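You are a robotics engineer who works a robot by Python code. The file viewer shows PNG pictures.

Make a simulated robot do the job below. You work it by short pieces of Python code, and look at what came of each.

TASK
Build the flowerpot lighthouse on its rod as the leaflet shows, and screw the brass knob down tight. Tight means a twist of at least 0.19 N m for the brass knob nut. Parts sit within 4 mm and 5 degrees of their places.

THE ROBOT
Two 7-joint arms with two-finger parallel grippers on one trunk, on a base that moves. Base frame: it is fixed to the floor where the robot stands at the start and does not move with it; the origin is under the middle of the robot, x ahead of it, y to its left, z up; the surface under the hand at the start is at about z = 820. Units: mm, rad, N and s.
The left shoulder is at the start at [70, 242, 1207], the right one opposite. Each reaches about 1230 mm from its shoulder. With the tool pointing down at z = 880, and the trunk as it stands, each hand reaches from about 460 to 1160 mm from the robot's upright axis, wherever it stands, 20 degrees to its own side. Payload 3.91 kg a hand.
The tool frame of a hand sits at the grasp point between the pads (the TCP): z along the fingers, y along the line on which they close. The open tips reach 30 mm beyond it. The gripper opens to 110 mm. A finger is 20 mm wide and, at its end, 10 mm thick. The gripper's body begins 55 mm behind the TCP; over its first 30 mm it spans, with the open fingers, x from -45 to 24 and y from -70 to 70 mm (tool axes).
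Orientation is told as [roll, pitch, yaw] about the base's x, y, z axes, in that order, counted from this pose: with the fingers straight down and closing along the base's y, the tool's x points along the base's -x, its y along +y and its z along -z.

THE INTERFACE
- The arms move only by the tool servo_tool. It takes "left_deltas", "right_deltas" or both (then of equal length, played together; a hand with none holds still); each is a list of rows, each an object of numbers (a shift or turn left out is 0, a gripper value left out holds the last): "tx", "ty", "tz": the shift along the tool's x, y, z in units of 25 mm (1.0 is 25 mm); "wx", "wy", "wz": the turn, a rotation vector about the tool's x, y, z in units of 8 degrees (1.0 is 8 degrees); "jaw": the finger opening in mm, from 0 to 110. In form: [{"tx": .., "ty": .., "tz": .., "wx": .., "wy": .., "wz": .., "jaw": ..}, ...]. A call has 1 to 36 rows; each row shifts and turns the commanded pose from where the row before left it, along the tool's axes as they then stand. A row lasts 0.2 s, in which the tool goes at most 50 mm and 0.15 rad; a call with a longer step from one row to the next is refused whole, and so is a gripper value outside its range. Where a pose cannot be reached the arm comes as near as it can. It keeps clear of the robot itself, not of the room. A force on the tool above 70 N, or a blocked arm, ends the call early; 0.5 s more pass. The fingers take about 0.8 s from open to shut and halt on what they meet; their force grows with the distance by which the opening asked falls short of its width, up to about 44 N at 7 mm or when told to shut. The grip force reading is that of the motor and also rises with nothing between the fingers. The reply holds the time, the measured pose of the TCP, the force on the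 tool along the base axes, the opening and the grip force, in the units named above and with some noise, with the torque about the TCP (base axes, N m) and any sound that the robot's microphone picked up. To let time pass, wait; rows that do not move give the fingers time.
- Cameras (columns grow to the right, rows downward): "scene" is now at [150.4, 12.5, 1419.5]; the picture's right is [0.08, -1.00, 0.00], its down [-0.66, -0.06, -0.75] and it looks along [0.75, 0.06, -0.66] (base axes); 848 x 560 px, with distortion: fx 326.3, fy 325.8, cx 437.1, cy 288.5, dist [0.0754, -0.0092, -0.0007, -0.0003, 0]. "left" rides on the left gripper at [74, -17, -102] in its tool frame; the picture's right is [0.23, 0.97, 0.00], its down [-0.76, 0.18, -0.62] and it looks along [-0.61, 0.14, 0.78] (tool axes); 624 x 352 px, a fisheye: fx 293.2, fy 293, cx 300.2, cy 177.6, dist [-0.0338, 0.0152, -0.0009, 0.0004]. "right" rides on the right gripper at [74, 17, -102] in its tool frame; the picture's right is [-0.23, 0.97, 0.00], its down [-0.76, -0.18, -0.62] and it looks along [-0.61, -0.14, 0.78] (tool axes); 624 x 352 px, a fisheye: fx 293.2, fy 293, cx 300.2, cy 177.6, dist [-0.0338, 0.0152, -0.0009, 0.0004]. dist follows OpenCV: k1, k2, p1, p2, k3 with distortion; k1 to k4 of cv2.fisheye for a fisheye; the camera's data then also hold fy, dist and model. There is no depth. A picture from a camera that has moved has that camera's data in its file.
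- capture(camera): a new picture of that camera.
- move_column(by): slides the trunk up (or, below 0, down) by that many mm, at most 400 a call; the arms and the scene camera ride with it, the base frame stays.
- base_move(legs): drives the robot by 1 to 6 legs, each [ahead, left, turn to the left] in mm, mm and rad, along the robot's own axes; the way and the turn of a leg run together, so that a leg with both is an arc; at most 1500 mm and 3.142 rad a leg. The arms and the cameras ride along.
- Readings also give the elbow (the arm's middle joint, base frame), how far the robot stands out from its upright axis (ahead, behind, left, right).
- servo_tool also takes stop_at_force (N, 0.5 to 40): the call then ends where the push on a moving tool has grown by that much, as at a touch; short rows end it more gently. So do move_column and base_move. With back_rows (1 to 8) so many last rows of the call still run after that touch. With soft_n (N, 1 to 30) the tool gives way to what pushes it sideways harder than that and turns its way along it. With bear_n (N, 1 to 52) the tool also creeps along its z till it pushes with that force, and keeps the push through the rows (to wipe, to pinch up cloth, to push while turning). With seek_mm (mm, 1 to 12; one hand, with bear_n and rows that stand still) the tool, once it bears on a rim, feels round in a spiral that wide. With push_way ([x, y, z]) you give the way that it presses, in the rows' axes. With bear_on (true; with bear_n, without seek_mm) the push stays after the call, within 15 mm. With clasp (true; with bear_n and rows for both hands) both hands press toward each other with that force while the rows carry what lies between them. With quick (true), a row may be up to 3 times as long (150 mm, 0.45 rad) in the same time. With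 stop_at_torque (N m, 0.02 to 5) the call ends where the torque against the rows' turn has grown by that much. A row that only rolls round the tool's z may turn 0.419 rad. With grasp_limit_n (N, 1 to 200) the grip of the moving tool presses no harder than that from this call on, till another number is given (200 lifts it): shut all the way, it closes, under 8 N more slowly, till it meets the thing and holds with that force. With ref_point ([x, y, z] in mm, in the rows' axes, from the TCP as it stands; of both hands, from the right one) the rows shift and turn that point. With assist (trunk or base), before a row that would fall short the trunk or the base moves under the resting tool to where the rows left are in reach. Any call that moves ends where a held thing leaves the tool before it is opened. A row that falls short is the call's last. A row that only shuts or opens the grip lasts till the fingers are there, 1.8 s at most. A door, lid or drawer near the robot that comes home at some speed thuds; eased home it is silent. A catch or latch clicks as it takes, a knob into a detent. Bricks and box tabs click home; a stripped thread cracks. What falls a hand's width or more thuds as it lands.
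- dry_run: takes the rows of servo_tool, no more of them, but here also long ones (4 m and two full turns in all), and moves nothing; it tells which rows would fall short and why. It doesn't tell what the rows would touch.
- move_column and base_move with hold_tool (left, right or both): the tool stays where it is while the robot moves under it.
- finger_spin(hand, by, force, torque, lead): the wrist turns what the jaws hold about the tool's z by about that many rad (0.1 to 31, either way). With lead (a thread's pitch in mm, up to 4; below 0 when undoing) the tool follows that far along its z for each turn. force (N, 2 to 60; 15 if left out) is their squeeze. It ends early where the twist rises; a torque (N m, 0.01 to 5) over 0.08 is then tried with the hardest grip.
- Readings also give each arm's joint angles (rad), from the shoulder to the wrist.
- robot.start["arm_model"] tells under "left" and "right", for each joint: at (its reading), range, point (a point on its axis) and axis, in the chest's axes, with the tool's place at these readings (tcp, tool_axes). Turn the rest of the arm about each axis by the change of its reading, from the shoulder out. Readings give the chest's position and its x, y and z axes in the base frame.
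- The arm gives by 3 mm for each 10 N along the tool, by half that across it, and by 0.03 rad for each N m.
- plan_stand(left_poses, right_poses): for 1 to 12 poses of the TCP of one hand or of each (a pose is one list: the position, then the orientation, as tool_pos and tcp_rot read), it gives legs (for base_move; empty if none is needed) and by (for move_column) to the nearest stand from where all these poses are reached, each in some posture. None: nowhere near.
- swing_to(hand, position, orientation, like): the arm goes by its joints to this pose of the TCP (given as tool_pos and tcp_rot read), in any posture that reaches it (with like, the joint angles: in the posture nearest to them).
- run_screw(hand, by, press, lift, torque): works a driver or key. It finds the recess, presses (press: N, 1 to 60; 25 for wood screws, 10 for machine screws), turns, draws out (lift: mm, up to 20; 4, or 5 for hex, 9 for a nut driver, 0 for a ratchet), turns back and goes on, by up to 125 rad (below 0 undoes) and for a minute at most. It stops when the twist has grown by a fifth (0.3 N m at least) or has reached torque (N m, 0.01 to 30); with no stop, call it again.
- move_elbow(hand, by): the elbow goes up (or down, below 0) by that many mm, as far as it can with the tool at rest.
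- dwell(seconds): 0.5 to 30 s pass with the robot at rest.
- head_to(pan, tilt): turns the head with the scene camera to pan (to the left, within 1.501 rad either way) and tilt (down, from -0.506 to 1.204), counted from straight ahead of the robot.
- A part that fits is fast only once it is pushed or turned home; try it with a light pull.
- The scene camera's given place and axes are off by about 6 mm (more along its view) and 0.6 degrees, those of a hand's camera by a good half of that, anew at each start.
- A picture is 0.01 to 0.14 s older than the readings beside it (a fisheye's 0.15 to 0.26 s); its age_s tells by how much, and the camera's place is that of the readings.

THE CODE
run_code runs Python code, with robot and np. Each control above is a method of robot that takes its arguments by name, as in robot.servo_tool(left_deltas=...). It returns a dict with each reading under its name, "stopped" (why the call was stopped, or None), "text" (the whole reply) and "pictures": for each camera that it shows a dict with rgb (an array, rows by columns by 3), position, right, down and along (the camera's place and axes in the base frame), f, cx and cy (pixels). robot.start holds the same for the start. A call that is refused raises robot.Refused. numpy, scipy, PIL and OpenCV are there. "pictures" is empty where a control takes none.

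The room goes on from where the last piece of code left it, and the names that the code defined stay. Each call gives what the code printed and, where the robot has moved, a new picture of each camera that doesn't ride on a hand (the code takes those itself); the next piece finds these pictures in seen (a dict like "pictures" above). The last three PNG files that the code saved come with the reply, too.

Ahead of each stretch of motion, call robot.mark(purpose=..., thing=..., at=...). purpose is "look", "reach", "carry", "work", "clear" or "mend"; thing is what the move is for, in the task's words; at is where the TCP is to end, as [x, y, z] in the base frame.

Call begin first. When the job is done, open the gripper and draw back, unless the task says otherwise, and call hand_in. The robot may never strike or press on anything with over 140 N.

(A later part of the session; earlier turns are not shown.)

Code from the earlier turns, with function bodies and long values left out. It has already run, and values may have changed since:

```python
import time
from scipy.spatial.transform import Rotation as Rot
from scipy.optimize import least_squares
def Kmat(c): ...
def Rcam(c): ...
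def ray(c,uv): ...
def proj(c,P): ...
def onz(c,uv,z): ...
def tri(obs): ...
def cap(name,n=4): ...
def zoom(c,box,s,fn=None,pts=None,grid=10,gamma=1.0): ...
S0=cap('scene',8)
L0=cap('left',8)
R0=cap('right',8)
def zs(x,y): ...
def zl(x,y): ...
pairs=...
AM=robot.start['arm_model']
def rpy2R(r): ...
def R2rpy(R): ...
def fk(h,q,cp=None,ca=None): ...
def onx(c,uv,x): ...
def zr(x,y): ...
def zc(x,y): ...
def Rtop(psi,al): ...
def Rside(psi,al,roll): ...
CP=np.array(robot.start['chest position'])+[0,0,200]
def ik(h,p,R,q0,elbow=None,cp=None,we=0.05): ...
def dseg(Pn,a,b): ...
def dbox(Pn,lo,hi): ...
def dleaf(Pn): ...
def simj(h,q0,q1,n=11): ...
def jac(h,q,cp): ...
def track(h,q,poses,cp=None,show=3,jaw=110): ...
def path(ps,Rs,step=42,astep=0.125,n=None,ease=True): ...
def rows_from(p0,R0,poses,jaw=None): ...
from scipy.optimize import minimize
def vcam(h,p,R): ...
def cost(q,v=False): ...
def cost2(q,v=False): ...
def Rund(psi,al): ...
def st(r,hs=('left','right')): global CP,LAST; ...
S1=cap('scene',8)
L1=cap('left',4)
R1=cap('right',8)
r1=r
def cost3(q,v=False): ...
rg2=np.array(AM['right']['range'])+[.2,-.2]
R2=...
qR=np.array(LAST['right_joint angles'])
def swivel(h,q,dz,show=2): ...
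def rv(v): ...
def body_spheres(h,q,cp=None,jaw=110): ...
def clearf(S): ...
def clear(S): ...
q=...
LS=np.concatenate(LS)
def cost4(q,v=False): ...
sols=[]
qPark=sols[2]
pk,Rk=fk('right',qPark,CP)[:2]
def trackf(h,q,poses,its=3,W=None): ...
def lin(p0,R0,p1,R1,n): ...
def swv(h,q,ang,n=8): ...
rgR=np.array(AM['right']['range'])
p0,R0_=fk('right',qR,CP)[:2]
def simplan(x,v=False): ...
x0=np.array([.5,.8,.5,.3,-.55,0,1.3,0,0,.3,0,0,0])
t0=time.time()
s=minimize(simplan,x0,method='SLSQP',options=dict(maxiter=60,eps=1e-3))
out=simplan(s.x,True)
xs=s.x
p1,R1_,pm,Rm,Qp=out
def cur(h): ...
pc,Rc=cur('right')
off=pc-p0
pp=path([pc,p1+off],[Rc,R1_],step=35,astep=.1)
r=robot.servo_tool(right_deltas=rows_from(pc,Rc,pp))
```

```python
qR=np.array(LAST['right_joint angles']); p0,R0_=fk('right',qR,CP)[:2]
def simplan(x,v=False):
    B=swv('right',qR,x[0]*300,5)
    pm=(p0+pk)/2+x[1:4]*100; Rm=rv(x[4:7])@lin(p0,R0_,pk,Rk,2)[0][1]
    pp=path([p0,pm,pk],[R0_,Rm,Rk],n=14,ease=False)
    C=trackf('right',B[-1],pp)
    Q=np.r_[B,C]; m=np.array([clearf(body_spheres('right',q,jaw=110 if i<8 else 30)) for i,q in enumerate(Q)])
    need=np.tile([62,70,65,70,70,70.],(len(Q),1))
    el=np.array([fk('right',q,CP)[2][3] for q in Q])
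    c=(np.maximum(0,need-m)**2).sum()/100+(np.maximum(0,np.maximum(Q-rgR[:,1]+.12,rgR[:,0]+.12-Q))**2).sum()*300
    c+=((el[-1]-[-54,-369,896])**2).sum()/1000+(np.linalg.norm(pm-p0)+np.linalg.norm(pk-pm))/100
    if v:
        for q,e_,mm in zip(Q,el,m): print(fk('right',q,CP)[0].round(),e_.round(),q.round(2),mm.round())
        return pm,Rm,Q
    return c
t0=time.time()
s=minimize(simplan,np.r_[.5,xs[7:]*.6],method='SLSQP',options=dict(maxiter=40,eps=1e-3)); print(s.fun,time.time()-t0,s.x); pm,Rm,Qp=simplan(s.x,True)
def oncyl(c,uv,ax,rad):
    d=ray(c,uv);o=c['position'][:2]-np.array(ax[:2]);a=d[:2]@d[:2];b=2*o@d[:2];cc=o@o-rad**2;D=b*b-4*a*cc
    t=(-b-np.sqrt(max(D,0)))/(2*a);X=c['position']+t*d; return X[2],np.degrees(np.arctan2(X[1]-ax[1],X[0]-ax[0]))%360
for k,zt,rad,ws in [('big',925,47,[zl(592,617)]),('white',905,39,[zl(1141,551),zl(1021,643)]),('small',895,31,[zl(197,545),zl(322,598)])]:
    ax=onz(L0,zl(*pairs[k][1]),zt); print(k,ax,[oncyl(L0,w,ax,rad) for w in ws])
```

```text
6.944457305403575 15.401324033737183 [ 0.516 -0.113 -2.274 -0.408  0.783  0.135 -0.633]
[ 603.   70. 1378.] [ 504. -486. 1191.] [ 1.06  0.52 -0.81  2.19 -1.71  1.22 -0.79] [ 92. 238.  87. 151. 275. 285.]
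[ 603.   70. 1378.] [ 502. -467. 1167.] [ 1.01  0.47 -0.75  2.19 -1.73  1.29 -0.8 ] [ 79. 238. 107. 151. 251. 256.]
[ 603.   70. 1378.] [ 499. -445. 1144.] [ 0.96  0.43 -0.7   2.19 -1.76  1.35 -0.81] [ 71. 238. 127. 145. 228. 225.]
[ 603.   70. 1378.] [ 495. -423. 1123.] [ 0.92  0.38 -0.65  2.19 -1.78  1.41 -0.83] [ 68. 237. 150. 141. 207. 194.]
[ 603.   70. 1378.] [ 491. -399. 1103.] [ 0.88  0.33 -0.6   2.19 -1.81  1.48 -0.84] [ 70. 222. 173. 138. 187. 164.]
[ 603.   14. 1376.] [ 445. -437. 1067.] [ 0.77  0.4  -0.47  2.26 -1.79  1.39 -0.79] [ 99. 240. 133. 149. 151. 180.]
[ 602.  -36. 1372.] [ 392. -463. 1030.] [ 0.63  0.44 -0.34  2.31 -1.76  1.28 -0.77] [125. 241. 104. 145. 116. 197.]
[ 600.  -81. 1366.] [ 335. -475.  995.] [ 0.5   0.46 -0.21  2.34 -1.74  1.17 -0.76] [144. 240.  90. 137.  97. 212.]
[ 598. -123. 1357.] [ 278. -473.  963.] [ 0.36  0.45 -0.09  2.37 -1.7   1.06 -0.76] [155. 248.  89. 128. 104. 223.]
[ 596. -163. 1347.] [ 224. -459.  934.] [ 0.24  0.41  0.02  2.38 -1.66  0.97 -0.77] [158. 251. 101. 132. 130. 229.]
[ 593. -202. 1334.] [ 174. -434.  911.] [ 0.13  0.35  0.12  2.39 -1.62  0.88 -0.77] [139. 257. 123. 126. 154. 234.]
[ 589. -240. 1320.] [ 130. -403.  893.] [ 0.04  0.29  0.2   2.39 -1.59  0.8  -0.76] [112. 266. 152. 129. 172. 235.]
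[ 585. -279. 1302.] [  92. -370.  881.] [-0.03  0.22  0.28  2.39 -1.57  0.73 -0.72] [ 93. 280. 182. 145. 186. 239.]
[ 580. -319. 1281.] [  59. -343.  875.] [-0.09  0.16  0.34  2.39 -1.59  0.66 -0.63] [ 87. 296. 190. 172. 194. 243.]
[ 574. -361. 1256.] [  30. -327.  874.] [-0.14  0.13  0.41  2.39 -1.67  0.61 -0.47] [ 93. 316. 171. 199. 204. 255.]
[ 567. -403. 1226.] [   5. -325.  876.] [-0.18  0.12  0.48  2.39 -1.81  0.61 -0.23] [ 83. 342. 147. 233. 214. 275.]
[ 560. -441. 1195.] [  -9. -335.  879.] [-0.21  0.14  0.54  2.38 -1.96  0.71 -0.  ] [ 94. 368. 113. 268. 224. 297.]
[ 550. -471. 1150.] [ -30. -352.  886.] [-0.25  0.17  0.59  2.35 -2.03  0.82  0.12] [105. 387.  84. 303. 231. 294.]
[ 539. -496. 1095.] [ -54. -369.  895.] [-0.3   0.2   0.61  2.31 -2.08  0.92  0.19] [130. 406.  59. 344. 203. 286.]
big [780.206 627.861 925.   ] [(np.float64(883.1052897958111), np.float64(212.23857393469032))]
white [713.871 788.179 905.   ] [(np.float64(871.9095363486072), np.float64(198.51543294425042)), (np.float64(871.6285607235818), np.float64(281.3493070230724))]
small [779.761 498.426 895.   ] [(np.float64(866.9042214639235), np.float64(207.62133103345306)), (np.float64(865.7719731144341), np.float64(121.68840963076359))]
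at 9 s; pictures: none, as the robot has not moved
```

```python
robot.mark(purpose='clear',thing='right arm out of the way to the rod',at=[549,-492,1090])
r=robot.move_elbow(hand='right',by=-115); st(r,['right'])
qR=np.array(LAST['right_joint angles']); qL=np.array(LAST['left_joint angles'])
pc,Rc=cur('right'); offR=pc-fk('right',qR,CP)[0]; print(offR)
pl,Rl=cur('left')
Rs=[Rl,Rtop(4,72)@rv([0,0,np.pi+np.pi/3]),Rtop(8,53)@rv([0,0,np.pi+2*np.pi/3]),Rtop(12,35)]
ppL=path([pl,(615,545,1110),(650,580,1065),(695,608,1010)],Rs,astep=.135); n=len(ppL); print(n)
ppR=path([pc,pm+offR,pk+offR],[Rc,Rm,Rk],n=n)
def sim(h,pp,jaw=110,show=3):
    q=np.array(LAST[h+'_joint angles']); p,R=cur(h); pf,Rf=fk(h,q,CP)[:2]
    Q=trackf(h,q,[(a-p+pf,b@R.T@Rf) for a,b in pp]); rg=np.array(AM[h]['range'])
    M=np.array([clearf(body_spheres(h,q,jaw=jaw)) for q in Q])
    if show:
      for i,q in enumerate(Q):
        if i%show==0 or i==len(Q)-1: print(i,pp[i][0].round(),fk(h,q,CP)[2][3].round(),q.round(2),M[i].round())
    print(h,'min clear [rod leaf wall shelf table pink]',M.min(0).round(),'limit margin',np.minimum(Q-rg[:,0],rg[:,1]-Q).min(0).round(2))
    return Q
sim('left',ppL);sim('right',ppR,jaw=60)
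rowsL=rows_from(pl,Rl,ppL); rowsR=rows_from(pc,Rc,ppR,jaw=list(np.clip(np.linspace(110,-60,n),6,110)))
print(robot.dry_run(left_deltas=rowsL,right_deltas=rowsR)['text'])
```

```text
t 10.2 stopped: None chest [11.3, 4.6, 1408.0]
right p [613.3, 72.7, 1372.4] hd 83.5 al 33.9 ytilt 36.16 F [-0.4, 0.9, -0.5] T [-0.01, 0.0, 0.0] w 109.9 0.1 
   el [488.3, -406.3, 1108.1] q [0.888, 0.344, -0.604, 2.194, -1.801, 1.463, -0.841]
  >> ['stops so far: 1']
[ 9.504  3.879 -5.285]
26
0 [ 593.  513. 1142.] [ 158.  770. 1319.] [ 0.51  1.38 -0.55  2.11  1.39 -1.61  0.58] [795.  95. 901. 100. 284. 572.]
3 [ 600.  524. 1131.] [ 142.  776. 1338.] [ 0.47  1.43 -0.57  2.12  1.32 -1.48  0.25] [805. 110. 902.  88. 270. 583.]
6 [ 609.  537. 1119.] [ 126.  780. 1363.] [ 0.43  1.49 -0.59  2.13  1.26 -1.29 -0.11] [825. 129. 902.  78. 251. 602.]
9 [ 619.  550. 1105.] [ 115.  783. 1382.] [ 0.39  1.53 -0.62  2.12  1.19 -1.11 -0.46] [851. 152. 903.  73. 229. 627.]
12 [ 631.  563. 1088.] [ 109.  783. 1391.] [ 0.35  1.56 -0.65  2.11  1.06 -0.95 -0.76] [863. 169. 903.  74. 205. 645.]
15 [ 645.  576. 1071.] [ 109.  783. 1387.] [ 0.33  1.55 -0.68  2.09  0.88 -0.84 -1.03] [862. 159. 903.  84. 185. 654.]
18 [ 660.  588. 1052.] [ 113.  782. 1371.] [ 0.31  1.53 -0.7   2.07  0.67 -0.79 -1.27] [861. 143. 903. 103. 172. 638.]
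21 [ 677.  598. 1032.] [ 118.  779. 1348.] [ 0.3   1.48 -0.73  2.03  0.44 -0.76 -1.5 ] [859. 136. 902. 127. 165. 626.]
24 [ 693.  607. 1013.] [ 123.  776. 1327.] [ 0.29  1.45 -0.77  1.98  0.23 -0.7  -1.7 ] [857. 138. 902. 117. 162. 622.]
25 [ 695.  608. 1010.] [ 124.  776. 1325.] [ 0.29  1.44 -0.77  1.97  0.2  -0.69 -1.72] [856. 139. 902. 117. 161. 622.]
left min clear [rod leaf wall shelf table pink] [795.  95. 901.  72. 161. 572.] limit margin [1.44 1.01 1.8  0.39 1.47 0.39 1.28]
0 [ 613.   61. 1372.] [ 482. -413. 1099.] [ 0.87  0.36 -0.58  2.21 -1.8   1.45 -0.83] [ 78. 232. 159. 144. 183. 173.]
3 [ 612.  -22. 1368.] [ 403. -464. 1042.] [ 0.66  0.45 -0.38  2.3  -1.77  1.29 -0.77] [120. 247. 104. 145. 126. 199.]
6 [ 609. -100. 1356.] [ 304. -480.  981.] [ 0.42  0.47 -0.15  2.36 -1.72  1.1  -0.76] [152. 245.  83. 131. 101. 221.]
9 [ 605. -170. 1338.] [ 208. -456.  930.] [ 0.2   0.4   0.05  2.38 -1.65  0.94 -0.77] [159. 248. 103. 125. 141. 232.]
12 [ 599. -237. 1314.] [ 128. -404.  895.] [ 0.04  0.29  0.2   2.39 -1.59  0.79 -0.76] [112. 262. 150. 125. 173. 236.]
15 [ 591. -305. 1282.] [  65. -350.  877.] [-0.08  0.18  0.33  2.39 -1.59  0.67 -0.66] [ 87. 287. 195. 167. 193. 243.]
18 [ 580. -377. 1236.] [  17. -322.  875.] [-0.16  0.12  0.44  2.39 -1.74  0.6  -0.36] [ 80. 324. 161. 211. 209. 263.]
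21 [ 568. -445. 1182.] [  -9. -331.  880.] [-0.21  0.13  0.56  2.38 -1.98  0.75  0.02] [ 95. 366. 107. 267. 226. 298.]
24 [ 551. -487. 1101.] [ -46. -358.  892.] [-0.28  0.18  0.61  2.32 -2.07  0.91  0.16] [117. 392.  65. 323. 212. 287.]
25 [ 549. -492. 1089.] [ -50. -362.  894.] [-0.29  0.18  0.62  2.31 -2.08  0.93  0.17] [122. 396.  60. 332. 204. 286.]
right min clear [rod leaf wall shelf table pink] [ 78. 232.  60. 120. 101. 173.] limit margin [0.86 0.51 1.95 0.12 0.78 0.56 2.17]
every row is in reach
at 10 s; pictures: scene
```

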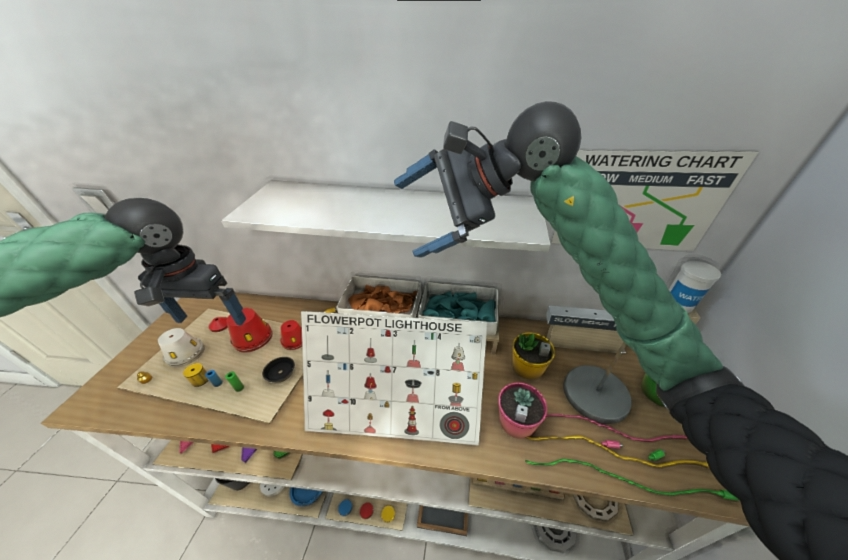

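```python
robot.mark(purpose='reach',thing='big red flowerpot',at=[695,608,1010])
r=robot.servo_tool(left_deltas=rowsL[:13],right_deltas=rowsR[:13]); st(r)
L2=cap('left',6); R4=cap('right',4); rL2=r
ok=r['stopped'] is None and np.linalg.norm(np.array(r['right_elbow'])-[128,-404,895])<45
print(ok)
if ok:
    r=robot.servo_tool(left_deltas=rowsL[13:],right_deltas=rowsR[13:]); st(r)
    L3=cap('left',8); R5=cap('right',8); S3=cap('scene',8); rL3=r
    zoom(L3,(0,0,624,352),2.5,'b.png',grid=20); zoom(R5,(0,0,624,352),2.5,'c.png',grid=20)
zoom(L2,(0,0,624,352),2.5,'a.png',grid=20)
```

```text
t 14.0 stopped: None chest [6.7, 3.2, 1407.8]
left p [631.4, 562.1, 1091.8] hd 4.6 al 62.2 ytilt 27.85 F [0.3, -0.2, 0.0] T [0.01, -0.02, -0.02] w 109.7 0.1 
   el [109.4, 783.1, 1386.5] q [0.356, 1.55, -0.644, 2.112, 1.045, -0.965, -0.756]
right p [596.2, -239.0, 1314.7] hd 50.0 al -19.7 ytilt 5.43 F [0.6, -0.9, 0.6] T [-0.03, -0.03, 0.01] w 28.1 0.1 
   el [127.8, -397.4, 892.4] q [0.042, 0.276, 0.206, 2.382, -1.578, 0.803, -0.78]
  >> ["left joints allow a turn about the tool's z of: [2.094, -3.665]", "right joints allow a turn about the tool's z of: [3.665, -2.094]", 'stops so far: 1']
True
t 17.0 stopped: None chest [6.1, 3.5, 1407.3]
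left p [693.6, 605.8, 1011.8] hd 11.4 al 35.0 ytilt 0.20 F [0.6, 0.3, 0.6] T [0.02, -0.03, -0.01] w 109.7 0.0 
   el [125.4, 775.8, 1321.6] q [0.288, 1.438, -0.77, 1.97, 0.178, -0.681, -1.709]
right p [549.7, -490.9, 1090.3] hd 10.7 al 11.4 ytilt -42.48 F [0.5, -0.5, -0.1] T [0.02, -0.01, 0.02] w 6.1 0.1 
   el [-44.2, -354.5, 892.4] q [-0.269, 0.166, 0.611, 2.297, -2.084, 0.934, 0.161]
  >> ["left joints allow a turn about the tool's z of: [1.396, -6.283]", "right joints allow a turn about the tool's z of: [1.745, -4.363]", 'stops so far: 1']
at 17 s; pictures: scene, b.png, c.png, a.png
```

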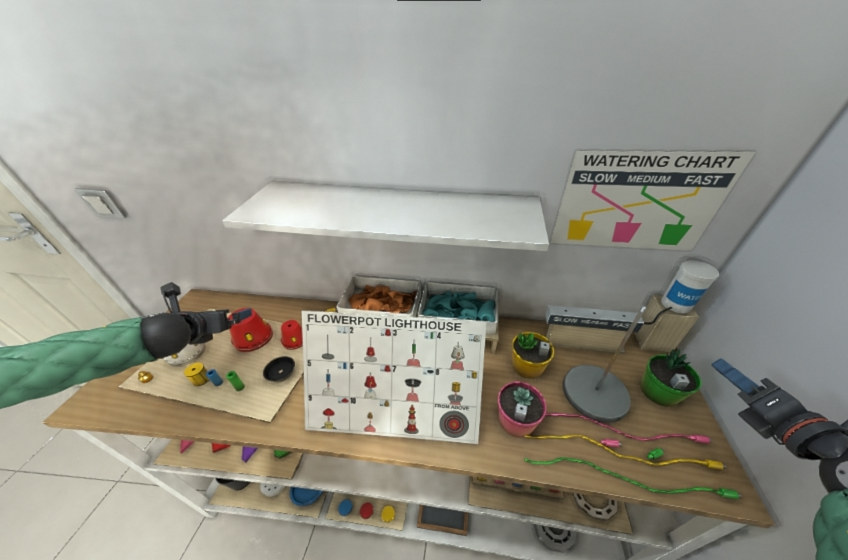

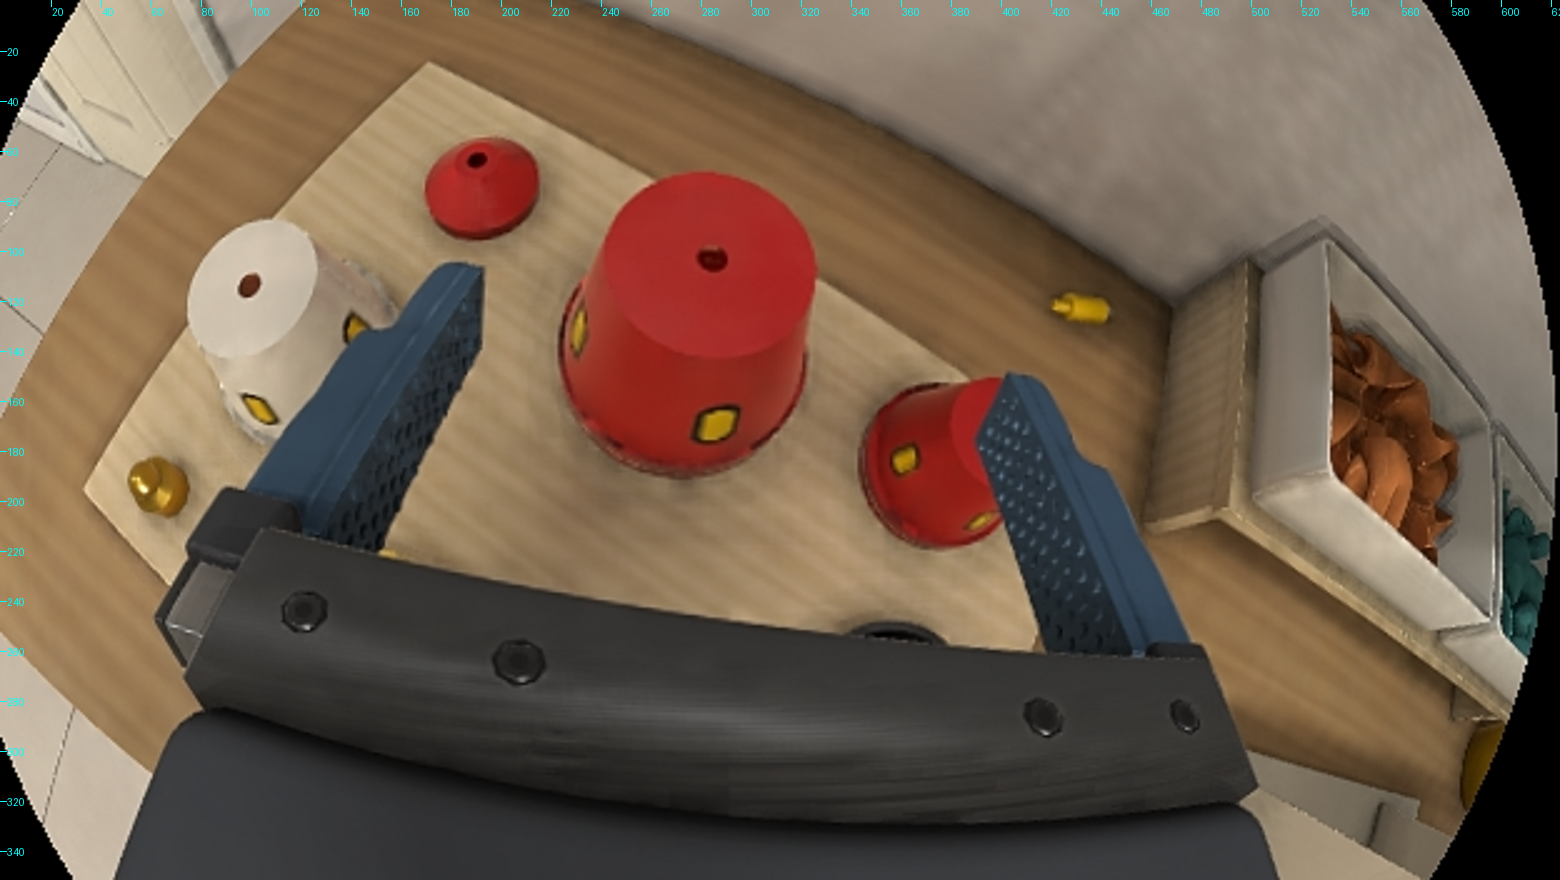

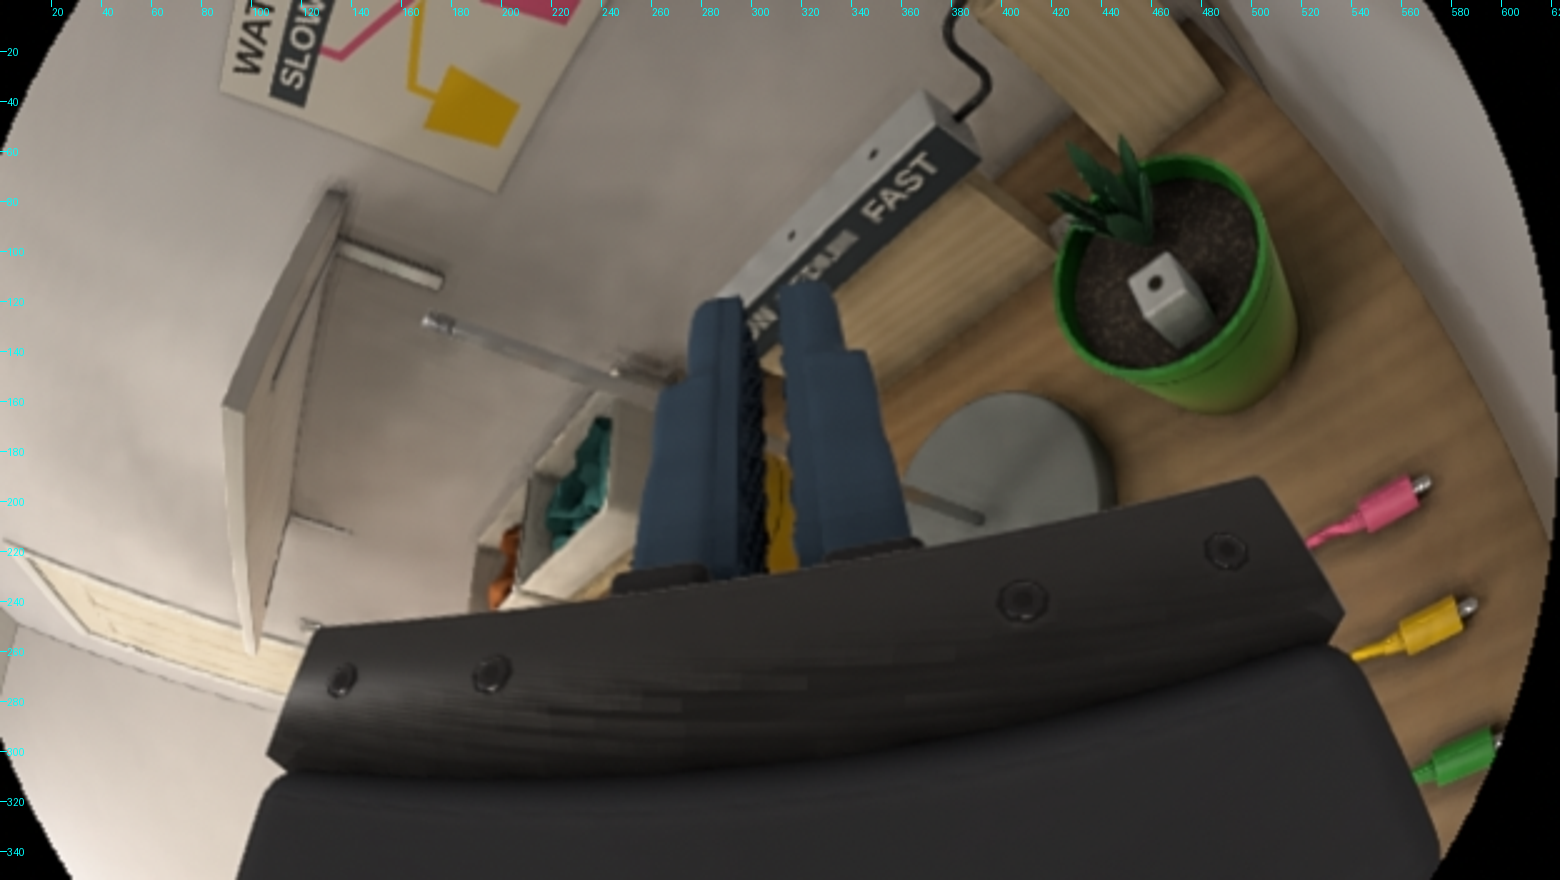

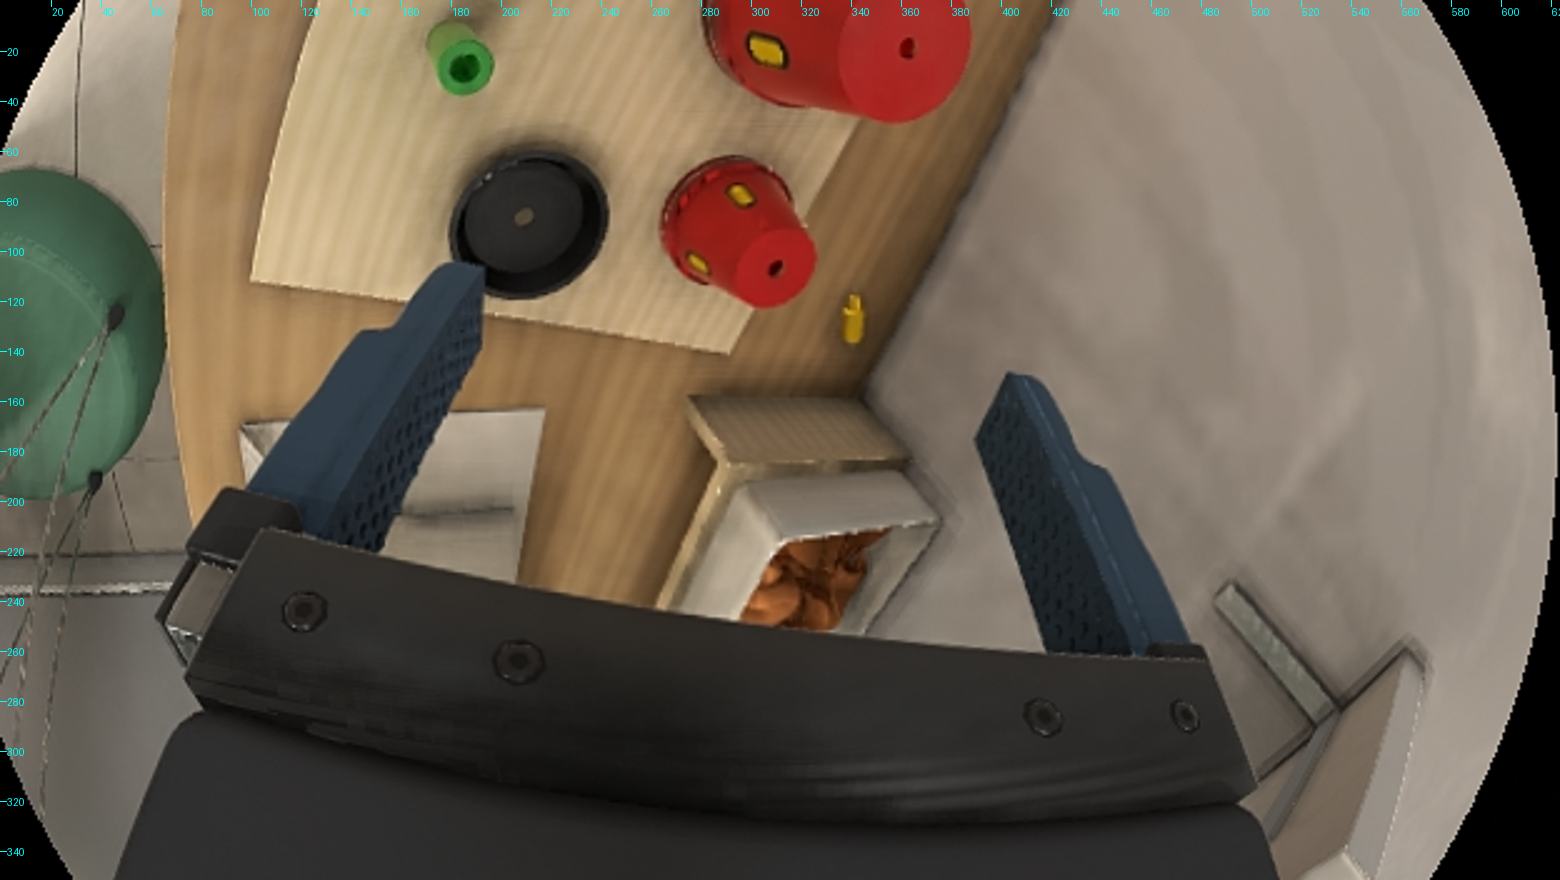

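```python
zoom(L3,(20,10,220,220),6,'a.png')
zoom(L3,(210,50,450,230),6,'b.png')
zoom(L2,(90,0,400,160),5,'c.png')
```

```text
at 17 s; pictures: a.png, b.png, c.png
```

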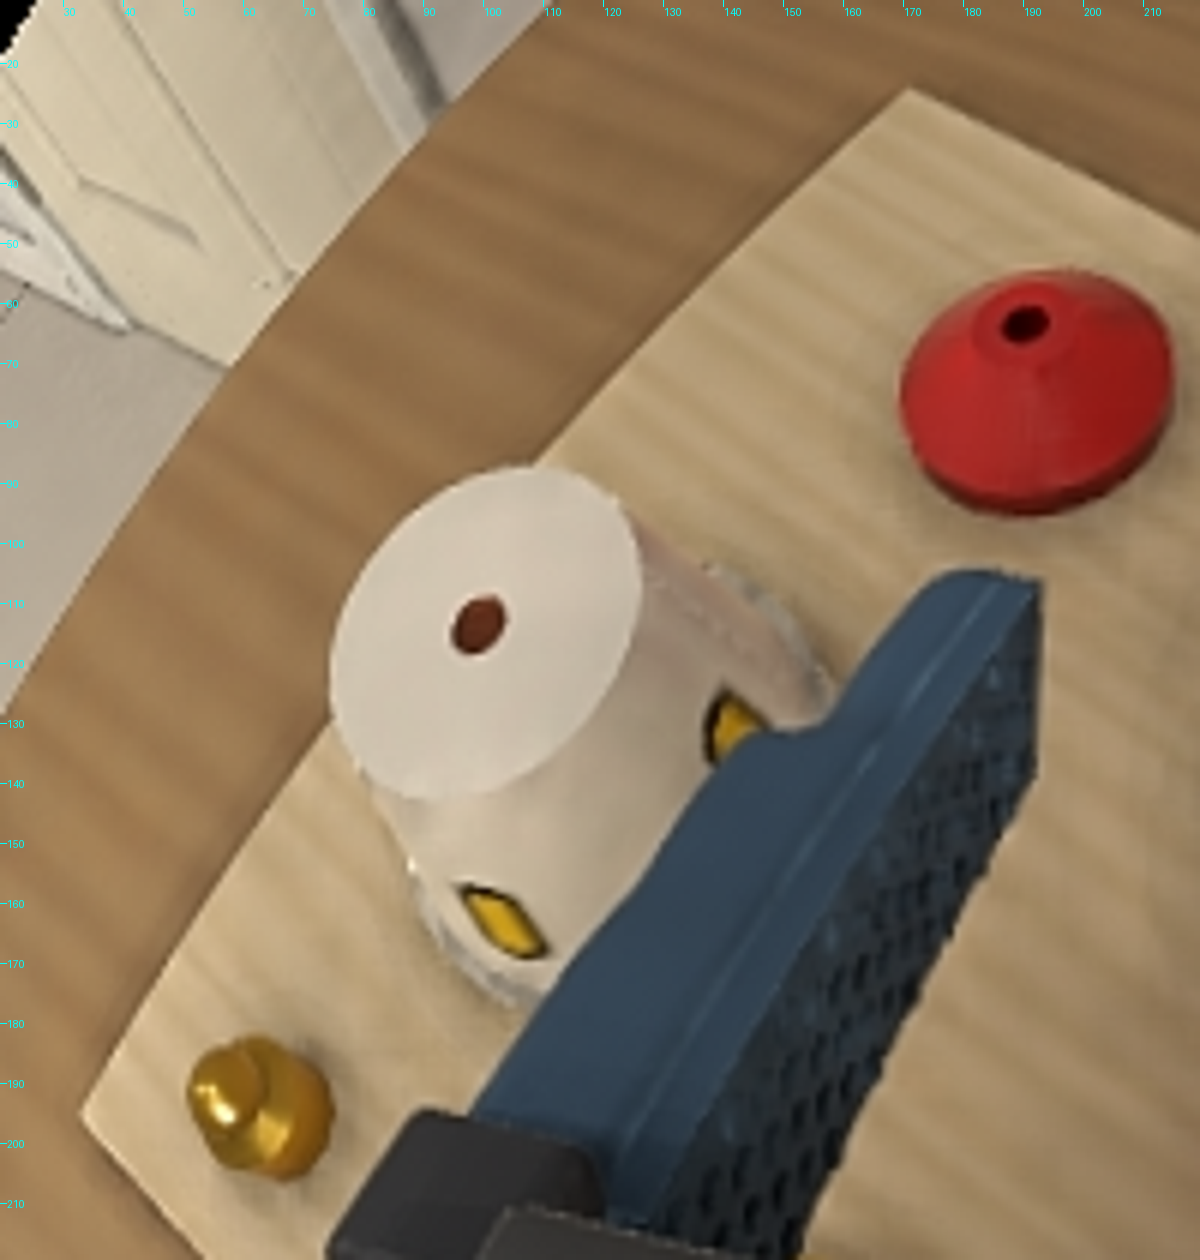

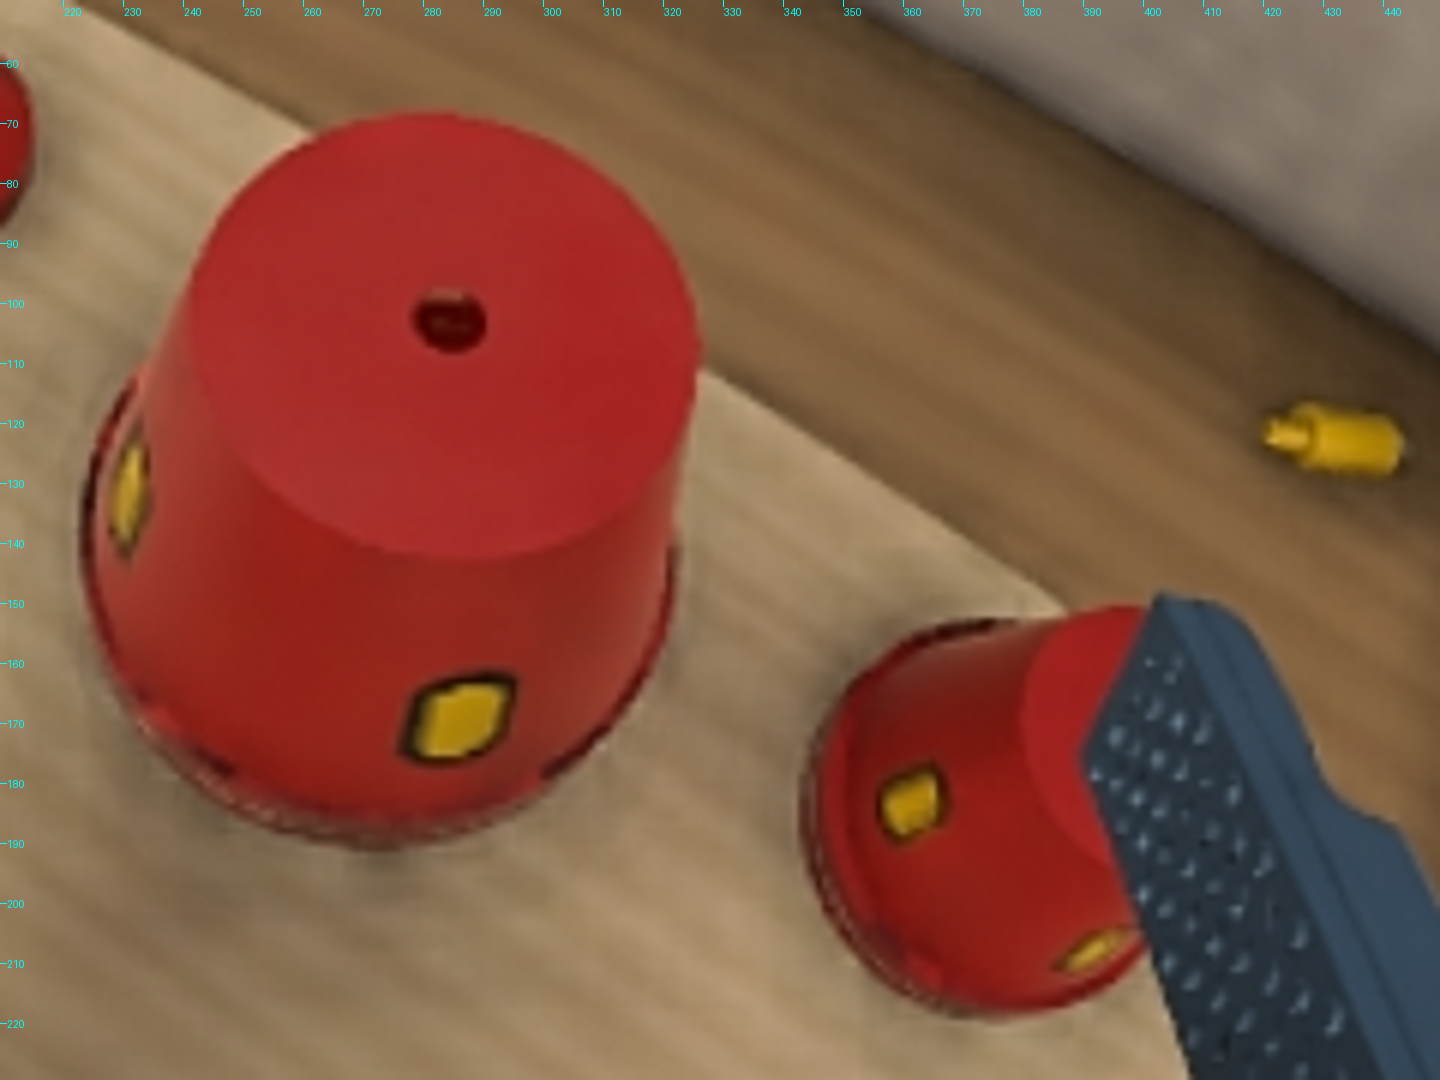

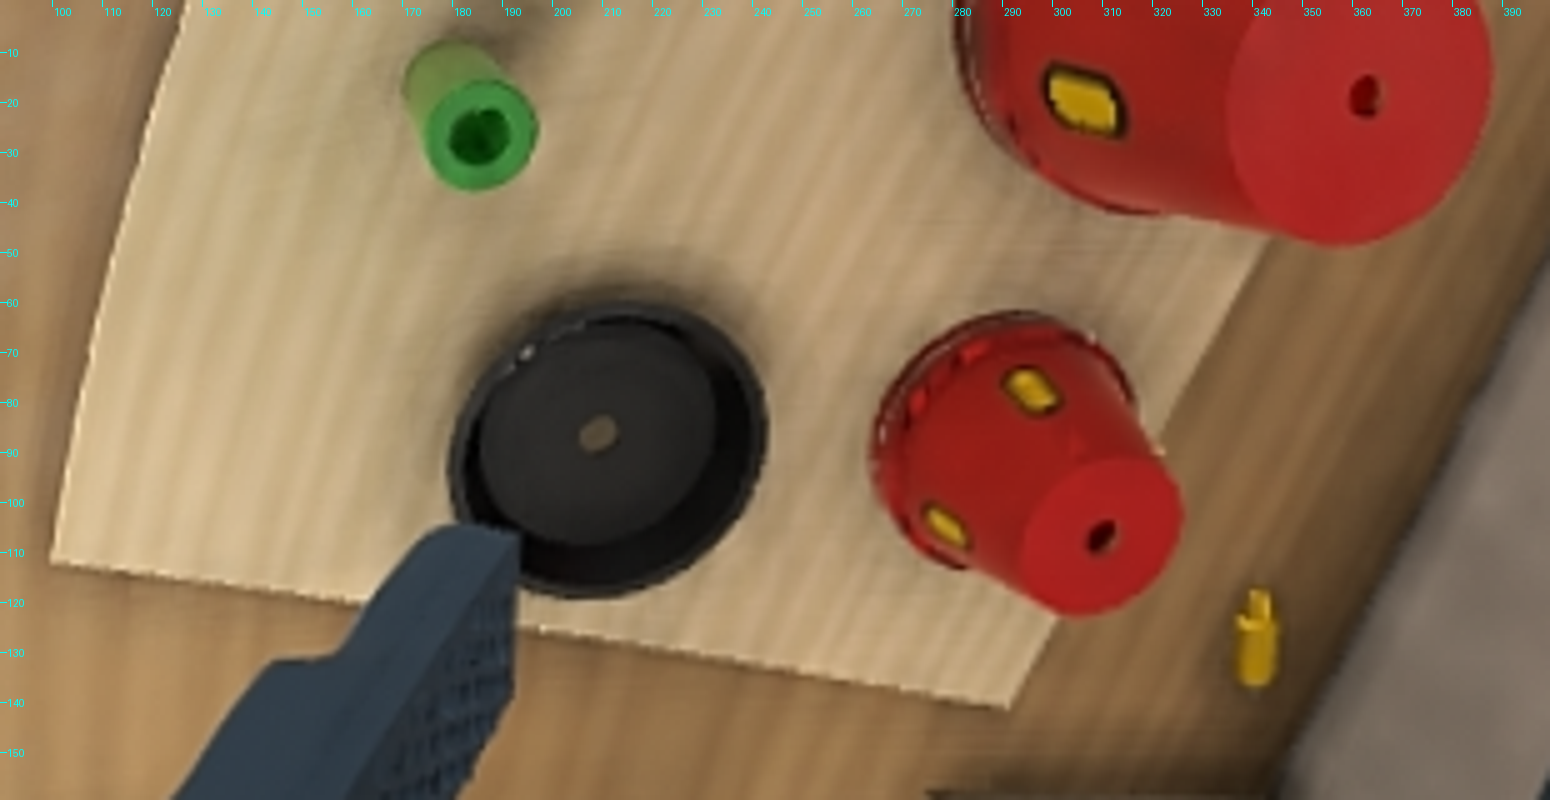

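```python
def zz(x0,y0,s): return lambda x,y: np.array([x0+x/s-.5,y0+y/s-.5])
z2=zz(90,0,5);z3a=zz(20,10,6);z3b=zz(210,50,6);z5=zz(0,0,2.5);zr1=zz(0,0,2);zs1=zz(560,290,8);zr1b=zz(50,40,8)
IM={'S0':('scene',S0),'S1':('scene',S1),'L0':('left',L0),'L2':('left',L2),'L3':('left',L3),'R0':('right',R0),'R1':('right',R1),'R2':('right',R2),'R5':('right',R5)}
OBS=[]
def add(im,f,d,sig=.4):
    for k,v in d.items(): OBS.append((im,k,np.array(f(*v) if f else v,float),sig))
add('L0',zl,dict(big=(646,822),white=(1157,708),small=(220,680),lantern=(986,361),blue=(843,286),green=(644,201),saucer=(283,244),cFL=(1402,395),bigA=(592,617),whiteA=(1141,551),smallA=(197,545),smallB=(322,598)))
add('L0',None,dict(cBR=(211.3,150.7)),.8)
add('L2',z2,dict(big=(1367,96),small=(1102,537),green=(479,136),saucer=(598,433),bigA=(1084,100),smallA=(945,526),smallB=(1030,390),cFR=(50,563),cBR=(1009,710)))
add('L3',z3a,dict(white=(479,625),roof=(1026,324),cBL=(909,88),cFL=(80,1113),whiteA=(504,921)))
add('L3',z3b,dict(big=(450,321),bigA=(459,720),smallB=(912,803),smallA=(1097,950)))
add('S0',zs,dict(big=(938,176),white=(433,294),small=(1284,251),lantern=(576,515),blue=(698,539),green=(838,544),saucer=(1215,551),cFL=(42,641),cFR=(1120,870),cBL=(748,174),roof=(790,224),bigA=(996,322),whiteA=(445,428),smallA=(1317,348)))
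add('S0',zc,dict(yc=(124,540),gc=(980,698),m1=(243,354),m2=(415,364),m3=(594,375),foot=(434,794)))
add('S0',None,dict(pc=(539,353.5),lTL=(269.5,234),lTR=(497,245.5)),.7)
add('S1',zs1,dict(m1=(58,158),m2=(290,177),m3=(528,200),foot=(311,789),tip=(697,133)))
add('R0',zr,dict(pc=(575,63),yc=(600,610),gc=(129,632),m2=(452,887),m3=(354,895),foot=(397,461),lTR=(781,560)))
add('R1',zr1b,dict(gc=(249,566),m2=(1016,903),m3=(802,947),foot=(748,297),tip=(153,831)))
add('R1',zr1,dict(big=(1110,126),small=(1024,118),yc=(378,194),lTR=(484,125)),.7)
add('R2',z5,dict(pc=(537,293),yc=(703,510),foot=(559,557),lTR=(769,288)),.7)
add('R5',z5,dict(gc=(1156,283),m2=(792,235),m3=(873,154),foot=(979,520),tip=(425,319)),.6)
FING=[((10,-54.85,30),(193.2,106.2)),((-10,-54.85,30),(192.2,138.2)),((10,54.85,30),(403,148.5)),((-10,54.85,30),(389.8,175.7))]
CAL={k:np.zeros(6) for k in ('left','right','scene')}
def corr(c,x):
    d=dict(c);R=Rcam(c); d['position']=c['position']+R@x[:3]; R=R@rv(np.radians(x[3:6])); d['right'],d['down'],d['along']=R.T; return d
# nominal camera-in-tool from readings
pl,Rl=np.array(rL3['left_tool_pos']),rpy2R(rL3['left_tcp_rot'])
print(Rl.T@(L3['position']-pl),Rl.T@Rcam(L3))
TL=dict(L3); TL['position']=Rl.T@(L3['position']-pl); TL['right'],TL['down'],TL['along']=(Rl.T@Rcam(L3)).T
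print([proj(TL,a)-b for a,b in FING])
def BA(verbose=True,fs=1.5):
    names=sorted({o[1] for o in OBS}); names=[n for n in names if sum(o[1]==n for o in OBS)>1]; ims=sorted(IM)
    X0=np.array([tri([(corr(IM[o[0]][1],CAL[IM[o[0]][0]]),o[2]) for o in OBS if o[1]==n])[0] for n in names])
    by={i:[o for o in OBS if o[0]==i and o[1] in names] for i in ims}
    def f(x,v=False):
        C=dict(zip(('left','right','scene'),x[:18].reshape(3,6))); E=x[18:18+6*len(ims)].reshape(-1,6); X=x[18+6*len(ims):].reshape(-1,3); D=dict(zip(names,X))
        res=[C['left']/[2.5,2.5,3,.3,.3,.3],C['right']/[2.5,2.5,3,.3,.3,.3],C['scene']/[4,4,8,.5,.5,.5],(E/[.4,.4,.4,.06,.06,.06]).ravel()]
        for j,i in enumerate(ims):
            if not by[i]: continue
            c=corr(IM[i][1],C[IM[i][0]]+E[j]); e=proj(c,np.array([D[o[1]] for o in by[i]]))-np.array([o[2] for o in by[i]])
            if v: print(i,{o[1]:tuple(a.round(1).tolist()) for o,a in zip(by[i],e) if np.abs(a).max()>.7},'rms %.2f'%np.sqrt((e**2).mean()))
            res.append((e/np.array([o[3] for o in by[i]])[:,None]).ravel())
        e=proj(corr(TL,C['left']),np.array([a for a,b in FING],float))-np.array([b for a,b in FING]); res.append(e.ravel()/fs)
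        if v: print('fingers',e.round(1).tolist())
        zc_=np.array([D[k][2] for k in ('cFL','cFR','cBL','cBR')]); res.append((zc_-zc_.mean())/.5); res.append((D['tip'][:2]-D['foot'][:2])/1.)
        return (C,D) if v else np.concatenate(res)
    s=least_squares(f,np.r_[CAL['left'],CAL['right'],CAL['scene'],np.zeros(6*len(ims)),X0.ravel()],loss='soft_l1',f_scale=2)
    C,D=f(s.x,True); sd=np.sqrt(np.diag(np.linalg.inv(s.jac.T@s.jac)))
    for j,k in enumerate(C): print(k,C[k],'+-',sd[6*j:6*j+6].round(2))
    CAL.update(C); return D
D=BA()
for k,v in D.items(): print(k,v.round(1))
```

```text
[  74.289  -17.221 -103.054] [[ 0.229 -0.763 -0.605]
 [ 0.973  0.181  0.141]
 [ 0.002 -0.621  0.784]]
[array([ 6.111, -8.362]), array([ 5.134, -7.072]), array([-1.622, -8.296]), array([-2.015, -7.256])]
L0 {'cFL': (-0.2, 0.9), 'cBR': (-1.3, 0.6)} rms 0.40
L2 {} rms 0.24
L3 {} rms 0.25
R0 {} rms 0.24
R1 {'m2': (-25.9, 4.5), 'm3': (-22.5, 4.0), 'foot': (0.4, -0.8), 'yc': (0.8, 0.8)} rms 8.21
R2 {} rms 0.33
R5 {} rms 0.19
S0 {} rms 0.22
S1 {} rms 0.22
fingers [[1.0, -1.3], [0.5, 0.3], [-2.2, -0.8], [-3.1, 0.3]]
left [ 0.8   -4.887  2.83  -0.176  0.236 -0.034] +- [0.58 0.63 1.05 0.13 0.1  0.14]
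right [-3.011  0.209 -0.986 -0.536 -0.093  0.11 ] +- [1.48 1.01 2.   0.13 0.14 0.1 ]
scene [ 2.466 -1.652  4.997 -0.193  0.145  0.62 ] +- [1.99 2.08 2.01 0.15 0.12 0.09]
big [779.9 630.2 920.4]
bigA [742.  606.5 874.5]
blue [621.6 643.  871.9]
cBL [897.9 839.5 823.8]
cBR [819.1 403.6 823.9]
cFL [601.8 892.7 823.4]
cFR [521.6 455.3 824.1]
foot [ 660.5 -367.   844.8]
gc [ 655.7 -532.3  926.6]
green [609.6 578.4 886.4]
lTR [ 653.9  -58.5 1082.3]
lantern [630.3 693.1 871.9]
m1 [ 828.4 -297.   959.7]
m2 [ 823.2 -371.   960.7]
m3 [ 818.4 -445.6  960.9]
pc [ 542.  -147.6  922.2]
roof [826.2 757.  852.2]
saucer [662.8 493.5 830.2]
small [779.8 500.6 889.4]
smallA [753.1 486.  858.5]
smallB [765.1 527.4 857.8]
tip [ 660.1 -366.7 1144.6]
white [714.3 791.9 900.7]
whiteA [678.4 782.4 863.6]
yc [ 728.9 -231.   925.5]
at 17 s; pictures: none, as the robot has not moved
```

```python
OBS=[o for o in OBS if not(o[0]=='R1' and o[1] in('m2','m3'))]
add('R1',zr1b,dict(m1=(1016,903),m2=(802,947)))
D=BA(fs=100); print({k:D[k].round(1).tolist() for k in ('big','green','tip','cFR')})
D=BA(); print({k:D[k].round(1).tolist() for k in ('big','green','tip','cFR')})
cs=[robot.capture(camera='left')['pictures']['left'] for i in range(8)]
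print(np.array([c['position'] for c in cs])); print(np.array([c['along'] for c in cs]).tolist())
for c,r_ in ((L0,robot.start),(L1,r1),(L2,rL2),(L3,rL3)):
    pl,Rl=np.array(r_['left_tool_pos']),rpy2R(r_['left_tcp_rot']); print(Rl.T@(c['position']-pl),(Rl.T@Rcam(c))[:,2])
```

```text
L0 {'cFL': (-0.2, 1.0), 'cBR': (-1.1, 0.6)} rms 0.40
L2 {} rms 0.28
L3 {} rms 0.27
R0 {} rms 0.12
R1 {'yc': (0.4, 1.4)} rms 0.44
R2 {} rms 0.31
R5 {} rms 0.19
S0 {} rms 0.20
S1 {} rms 0.08
fingers [[2.3, -3.2], [1.6, -2.2], [-5.1, -3.3], [-5.5, -2.5]]
left [ 1.588 -2.837 -0.254 -0.057  0.173 -0.095] +- [0.79 1.2  1.4  0.18 0.11 0.15]
right [-2.299  0.826 -0.541 -0.364  0.032  0.089] +- [1.41 0.99 1.98 0.12 0.14 0.1 ]
scene [ 0.999 -0.773  3.745 -0.084  0.139  0.701] +- [1.96 2.04 2.07 0.15 0.12 0.09]
{'big': [777.5, 629.9, 924.2], 'green': [607.8, 578.4, 890.0], 'tip': [661.2, -366.5, 1143.1], 'cFR': [519.8, 455.4, 828.1]}
L0 {'cFL': (-0.2, 0.9), 'cBR': (-1.3, 0.6)} rms 0.40
L2 {} rms 0.24
L3 {} rms 0.26
R0 {} rms 0.13
R1 {'yc': (0.4, 1.4)} rms 0.42
R2 {} rms 0.31
R5 {} rms 0.20
S0 {} rms 0.21
S1 {} rms 0.10
fingers [[1.0, -1.3], [0.4, 0.3], [-2.5, -1.0], [-3.3, 0.1]]
left [ 0.945 -4.858  2.62  -0.197  0.218 -0.01 ] +- [0.59 0.63 1.05 0.13 0.1  0.14]
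right [-1.786  0.584  0.595 -0.382 -0.018  0.081] +- [1.38 0.98 1.94 0.12 0.13 0.1 ]
scene [ 0.518 -0.504  5.59  -0.1    0.196  0.658] +- [1.91 2.03 1.98 0.14 0.12 0.09]
{'big': [779.1, 630.0, 921.5], 'green': [609.4, 578.5, 887.2], 'tip': [661.6, -366.3, 1142.4], 'cFR': [521.5, 455.7, 825.2]}
[[ 649.1  614.7 1131.7]
 [ 649.1  614.7 1131.7]
 [ 649.1  614.7 1131.7]
 [ 649.1  614.7 1131.7]
 [ 649.1  614.7 1131.7]
 [ 649.1  614.7 1131.7]
 [ 649.1  614.7 1131.7]
 [ 649.1  614.7 1131.7]]
[[0.3179, -0.082, -0.9445], [0.3179, -0.082, -0.9445], [0.3179, -0.082, -0.9445], [0.3179, -0.082, -0.9445], [0.3179, -0.082, -0.9445], [0.3179, -0.082, -0.9445], [0.3179, -0.082, -0.9445], [0.3179, -0.082, -0.9445]]
[  74.602  -19.199 -100.87 ] [-0.607  0.141  0.782]
[  74.205  -18.4   -101.104] [-0.608  0.141  0.782]
[  74.33   -18.752 -102.67 ] [-0.606  0.14   0.783]
[  74.289  -17.221 -103.054] [-0.605  0.141  0.784]
at 17 s; pictures: none, as the robot has not moved
```

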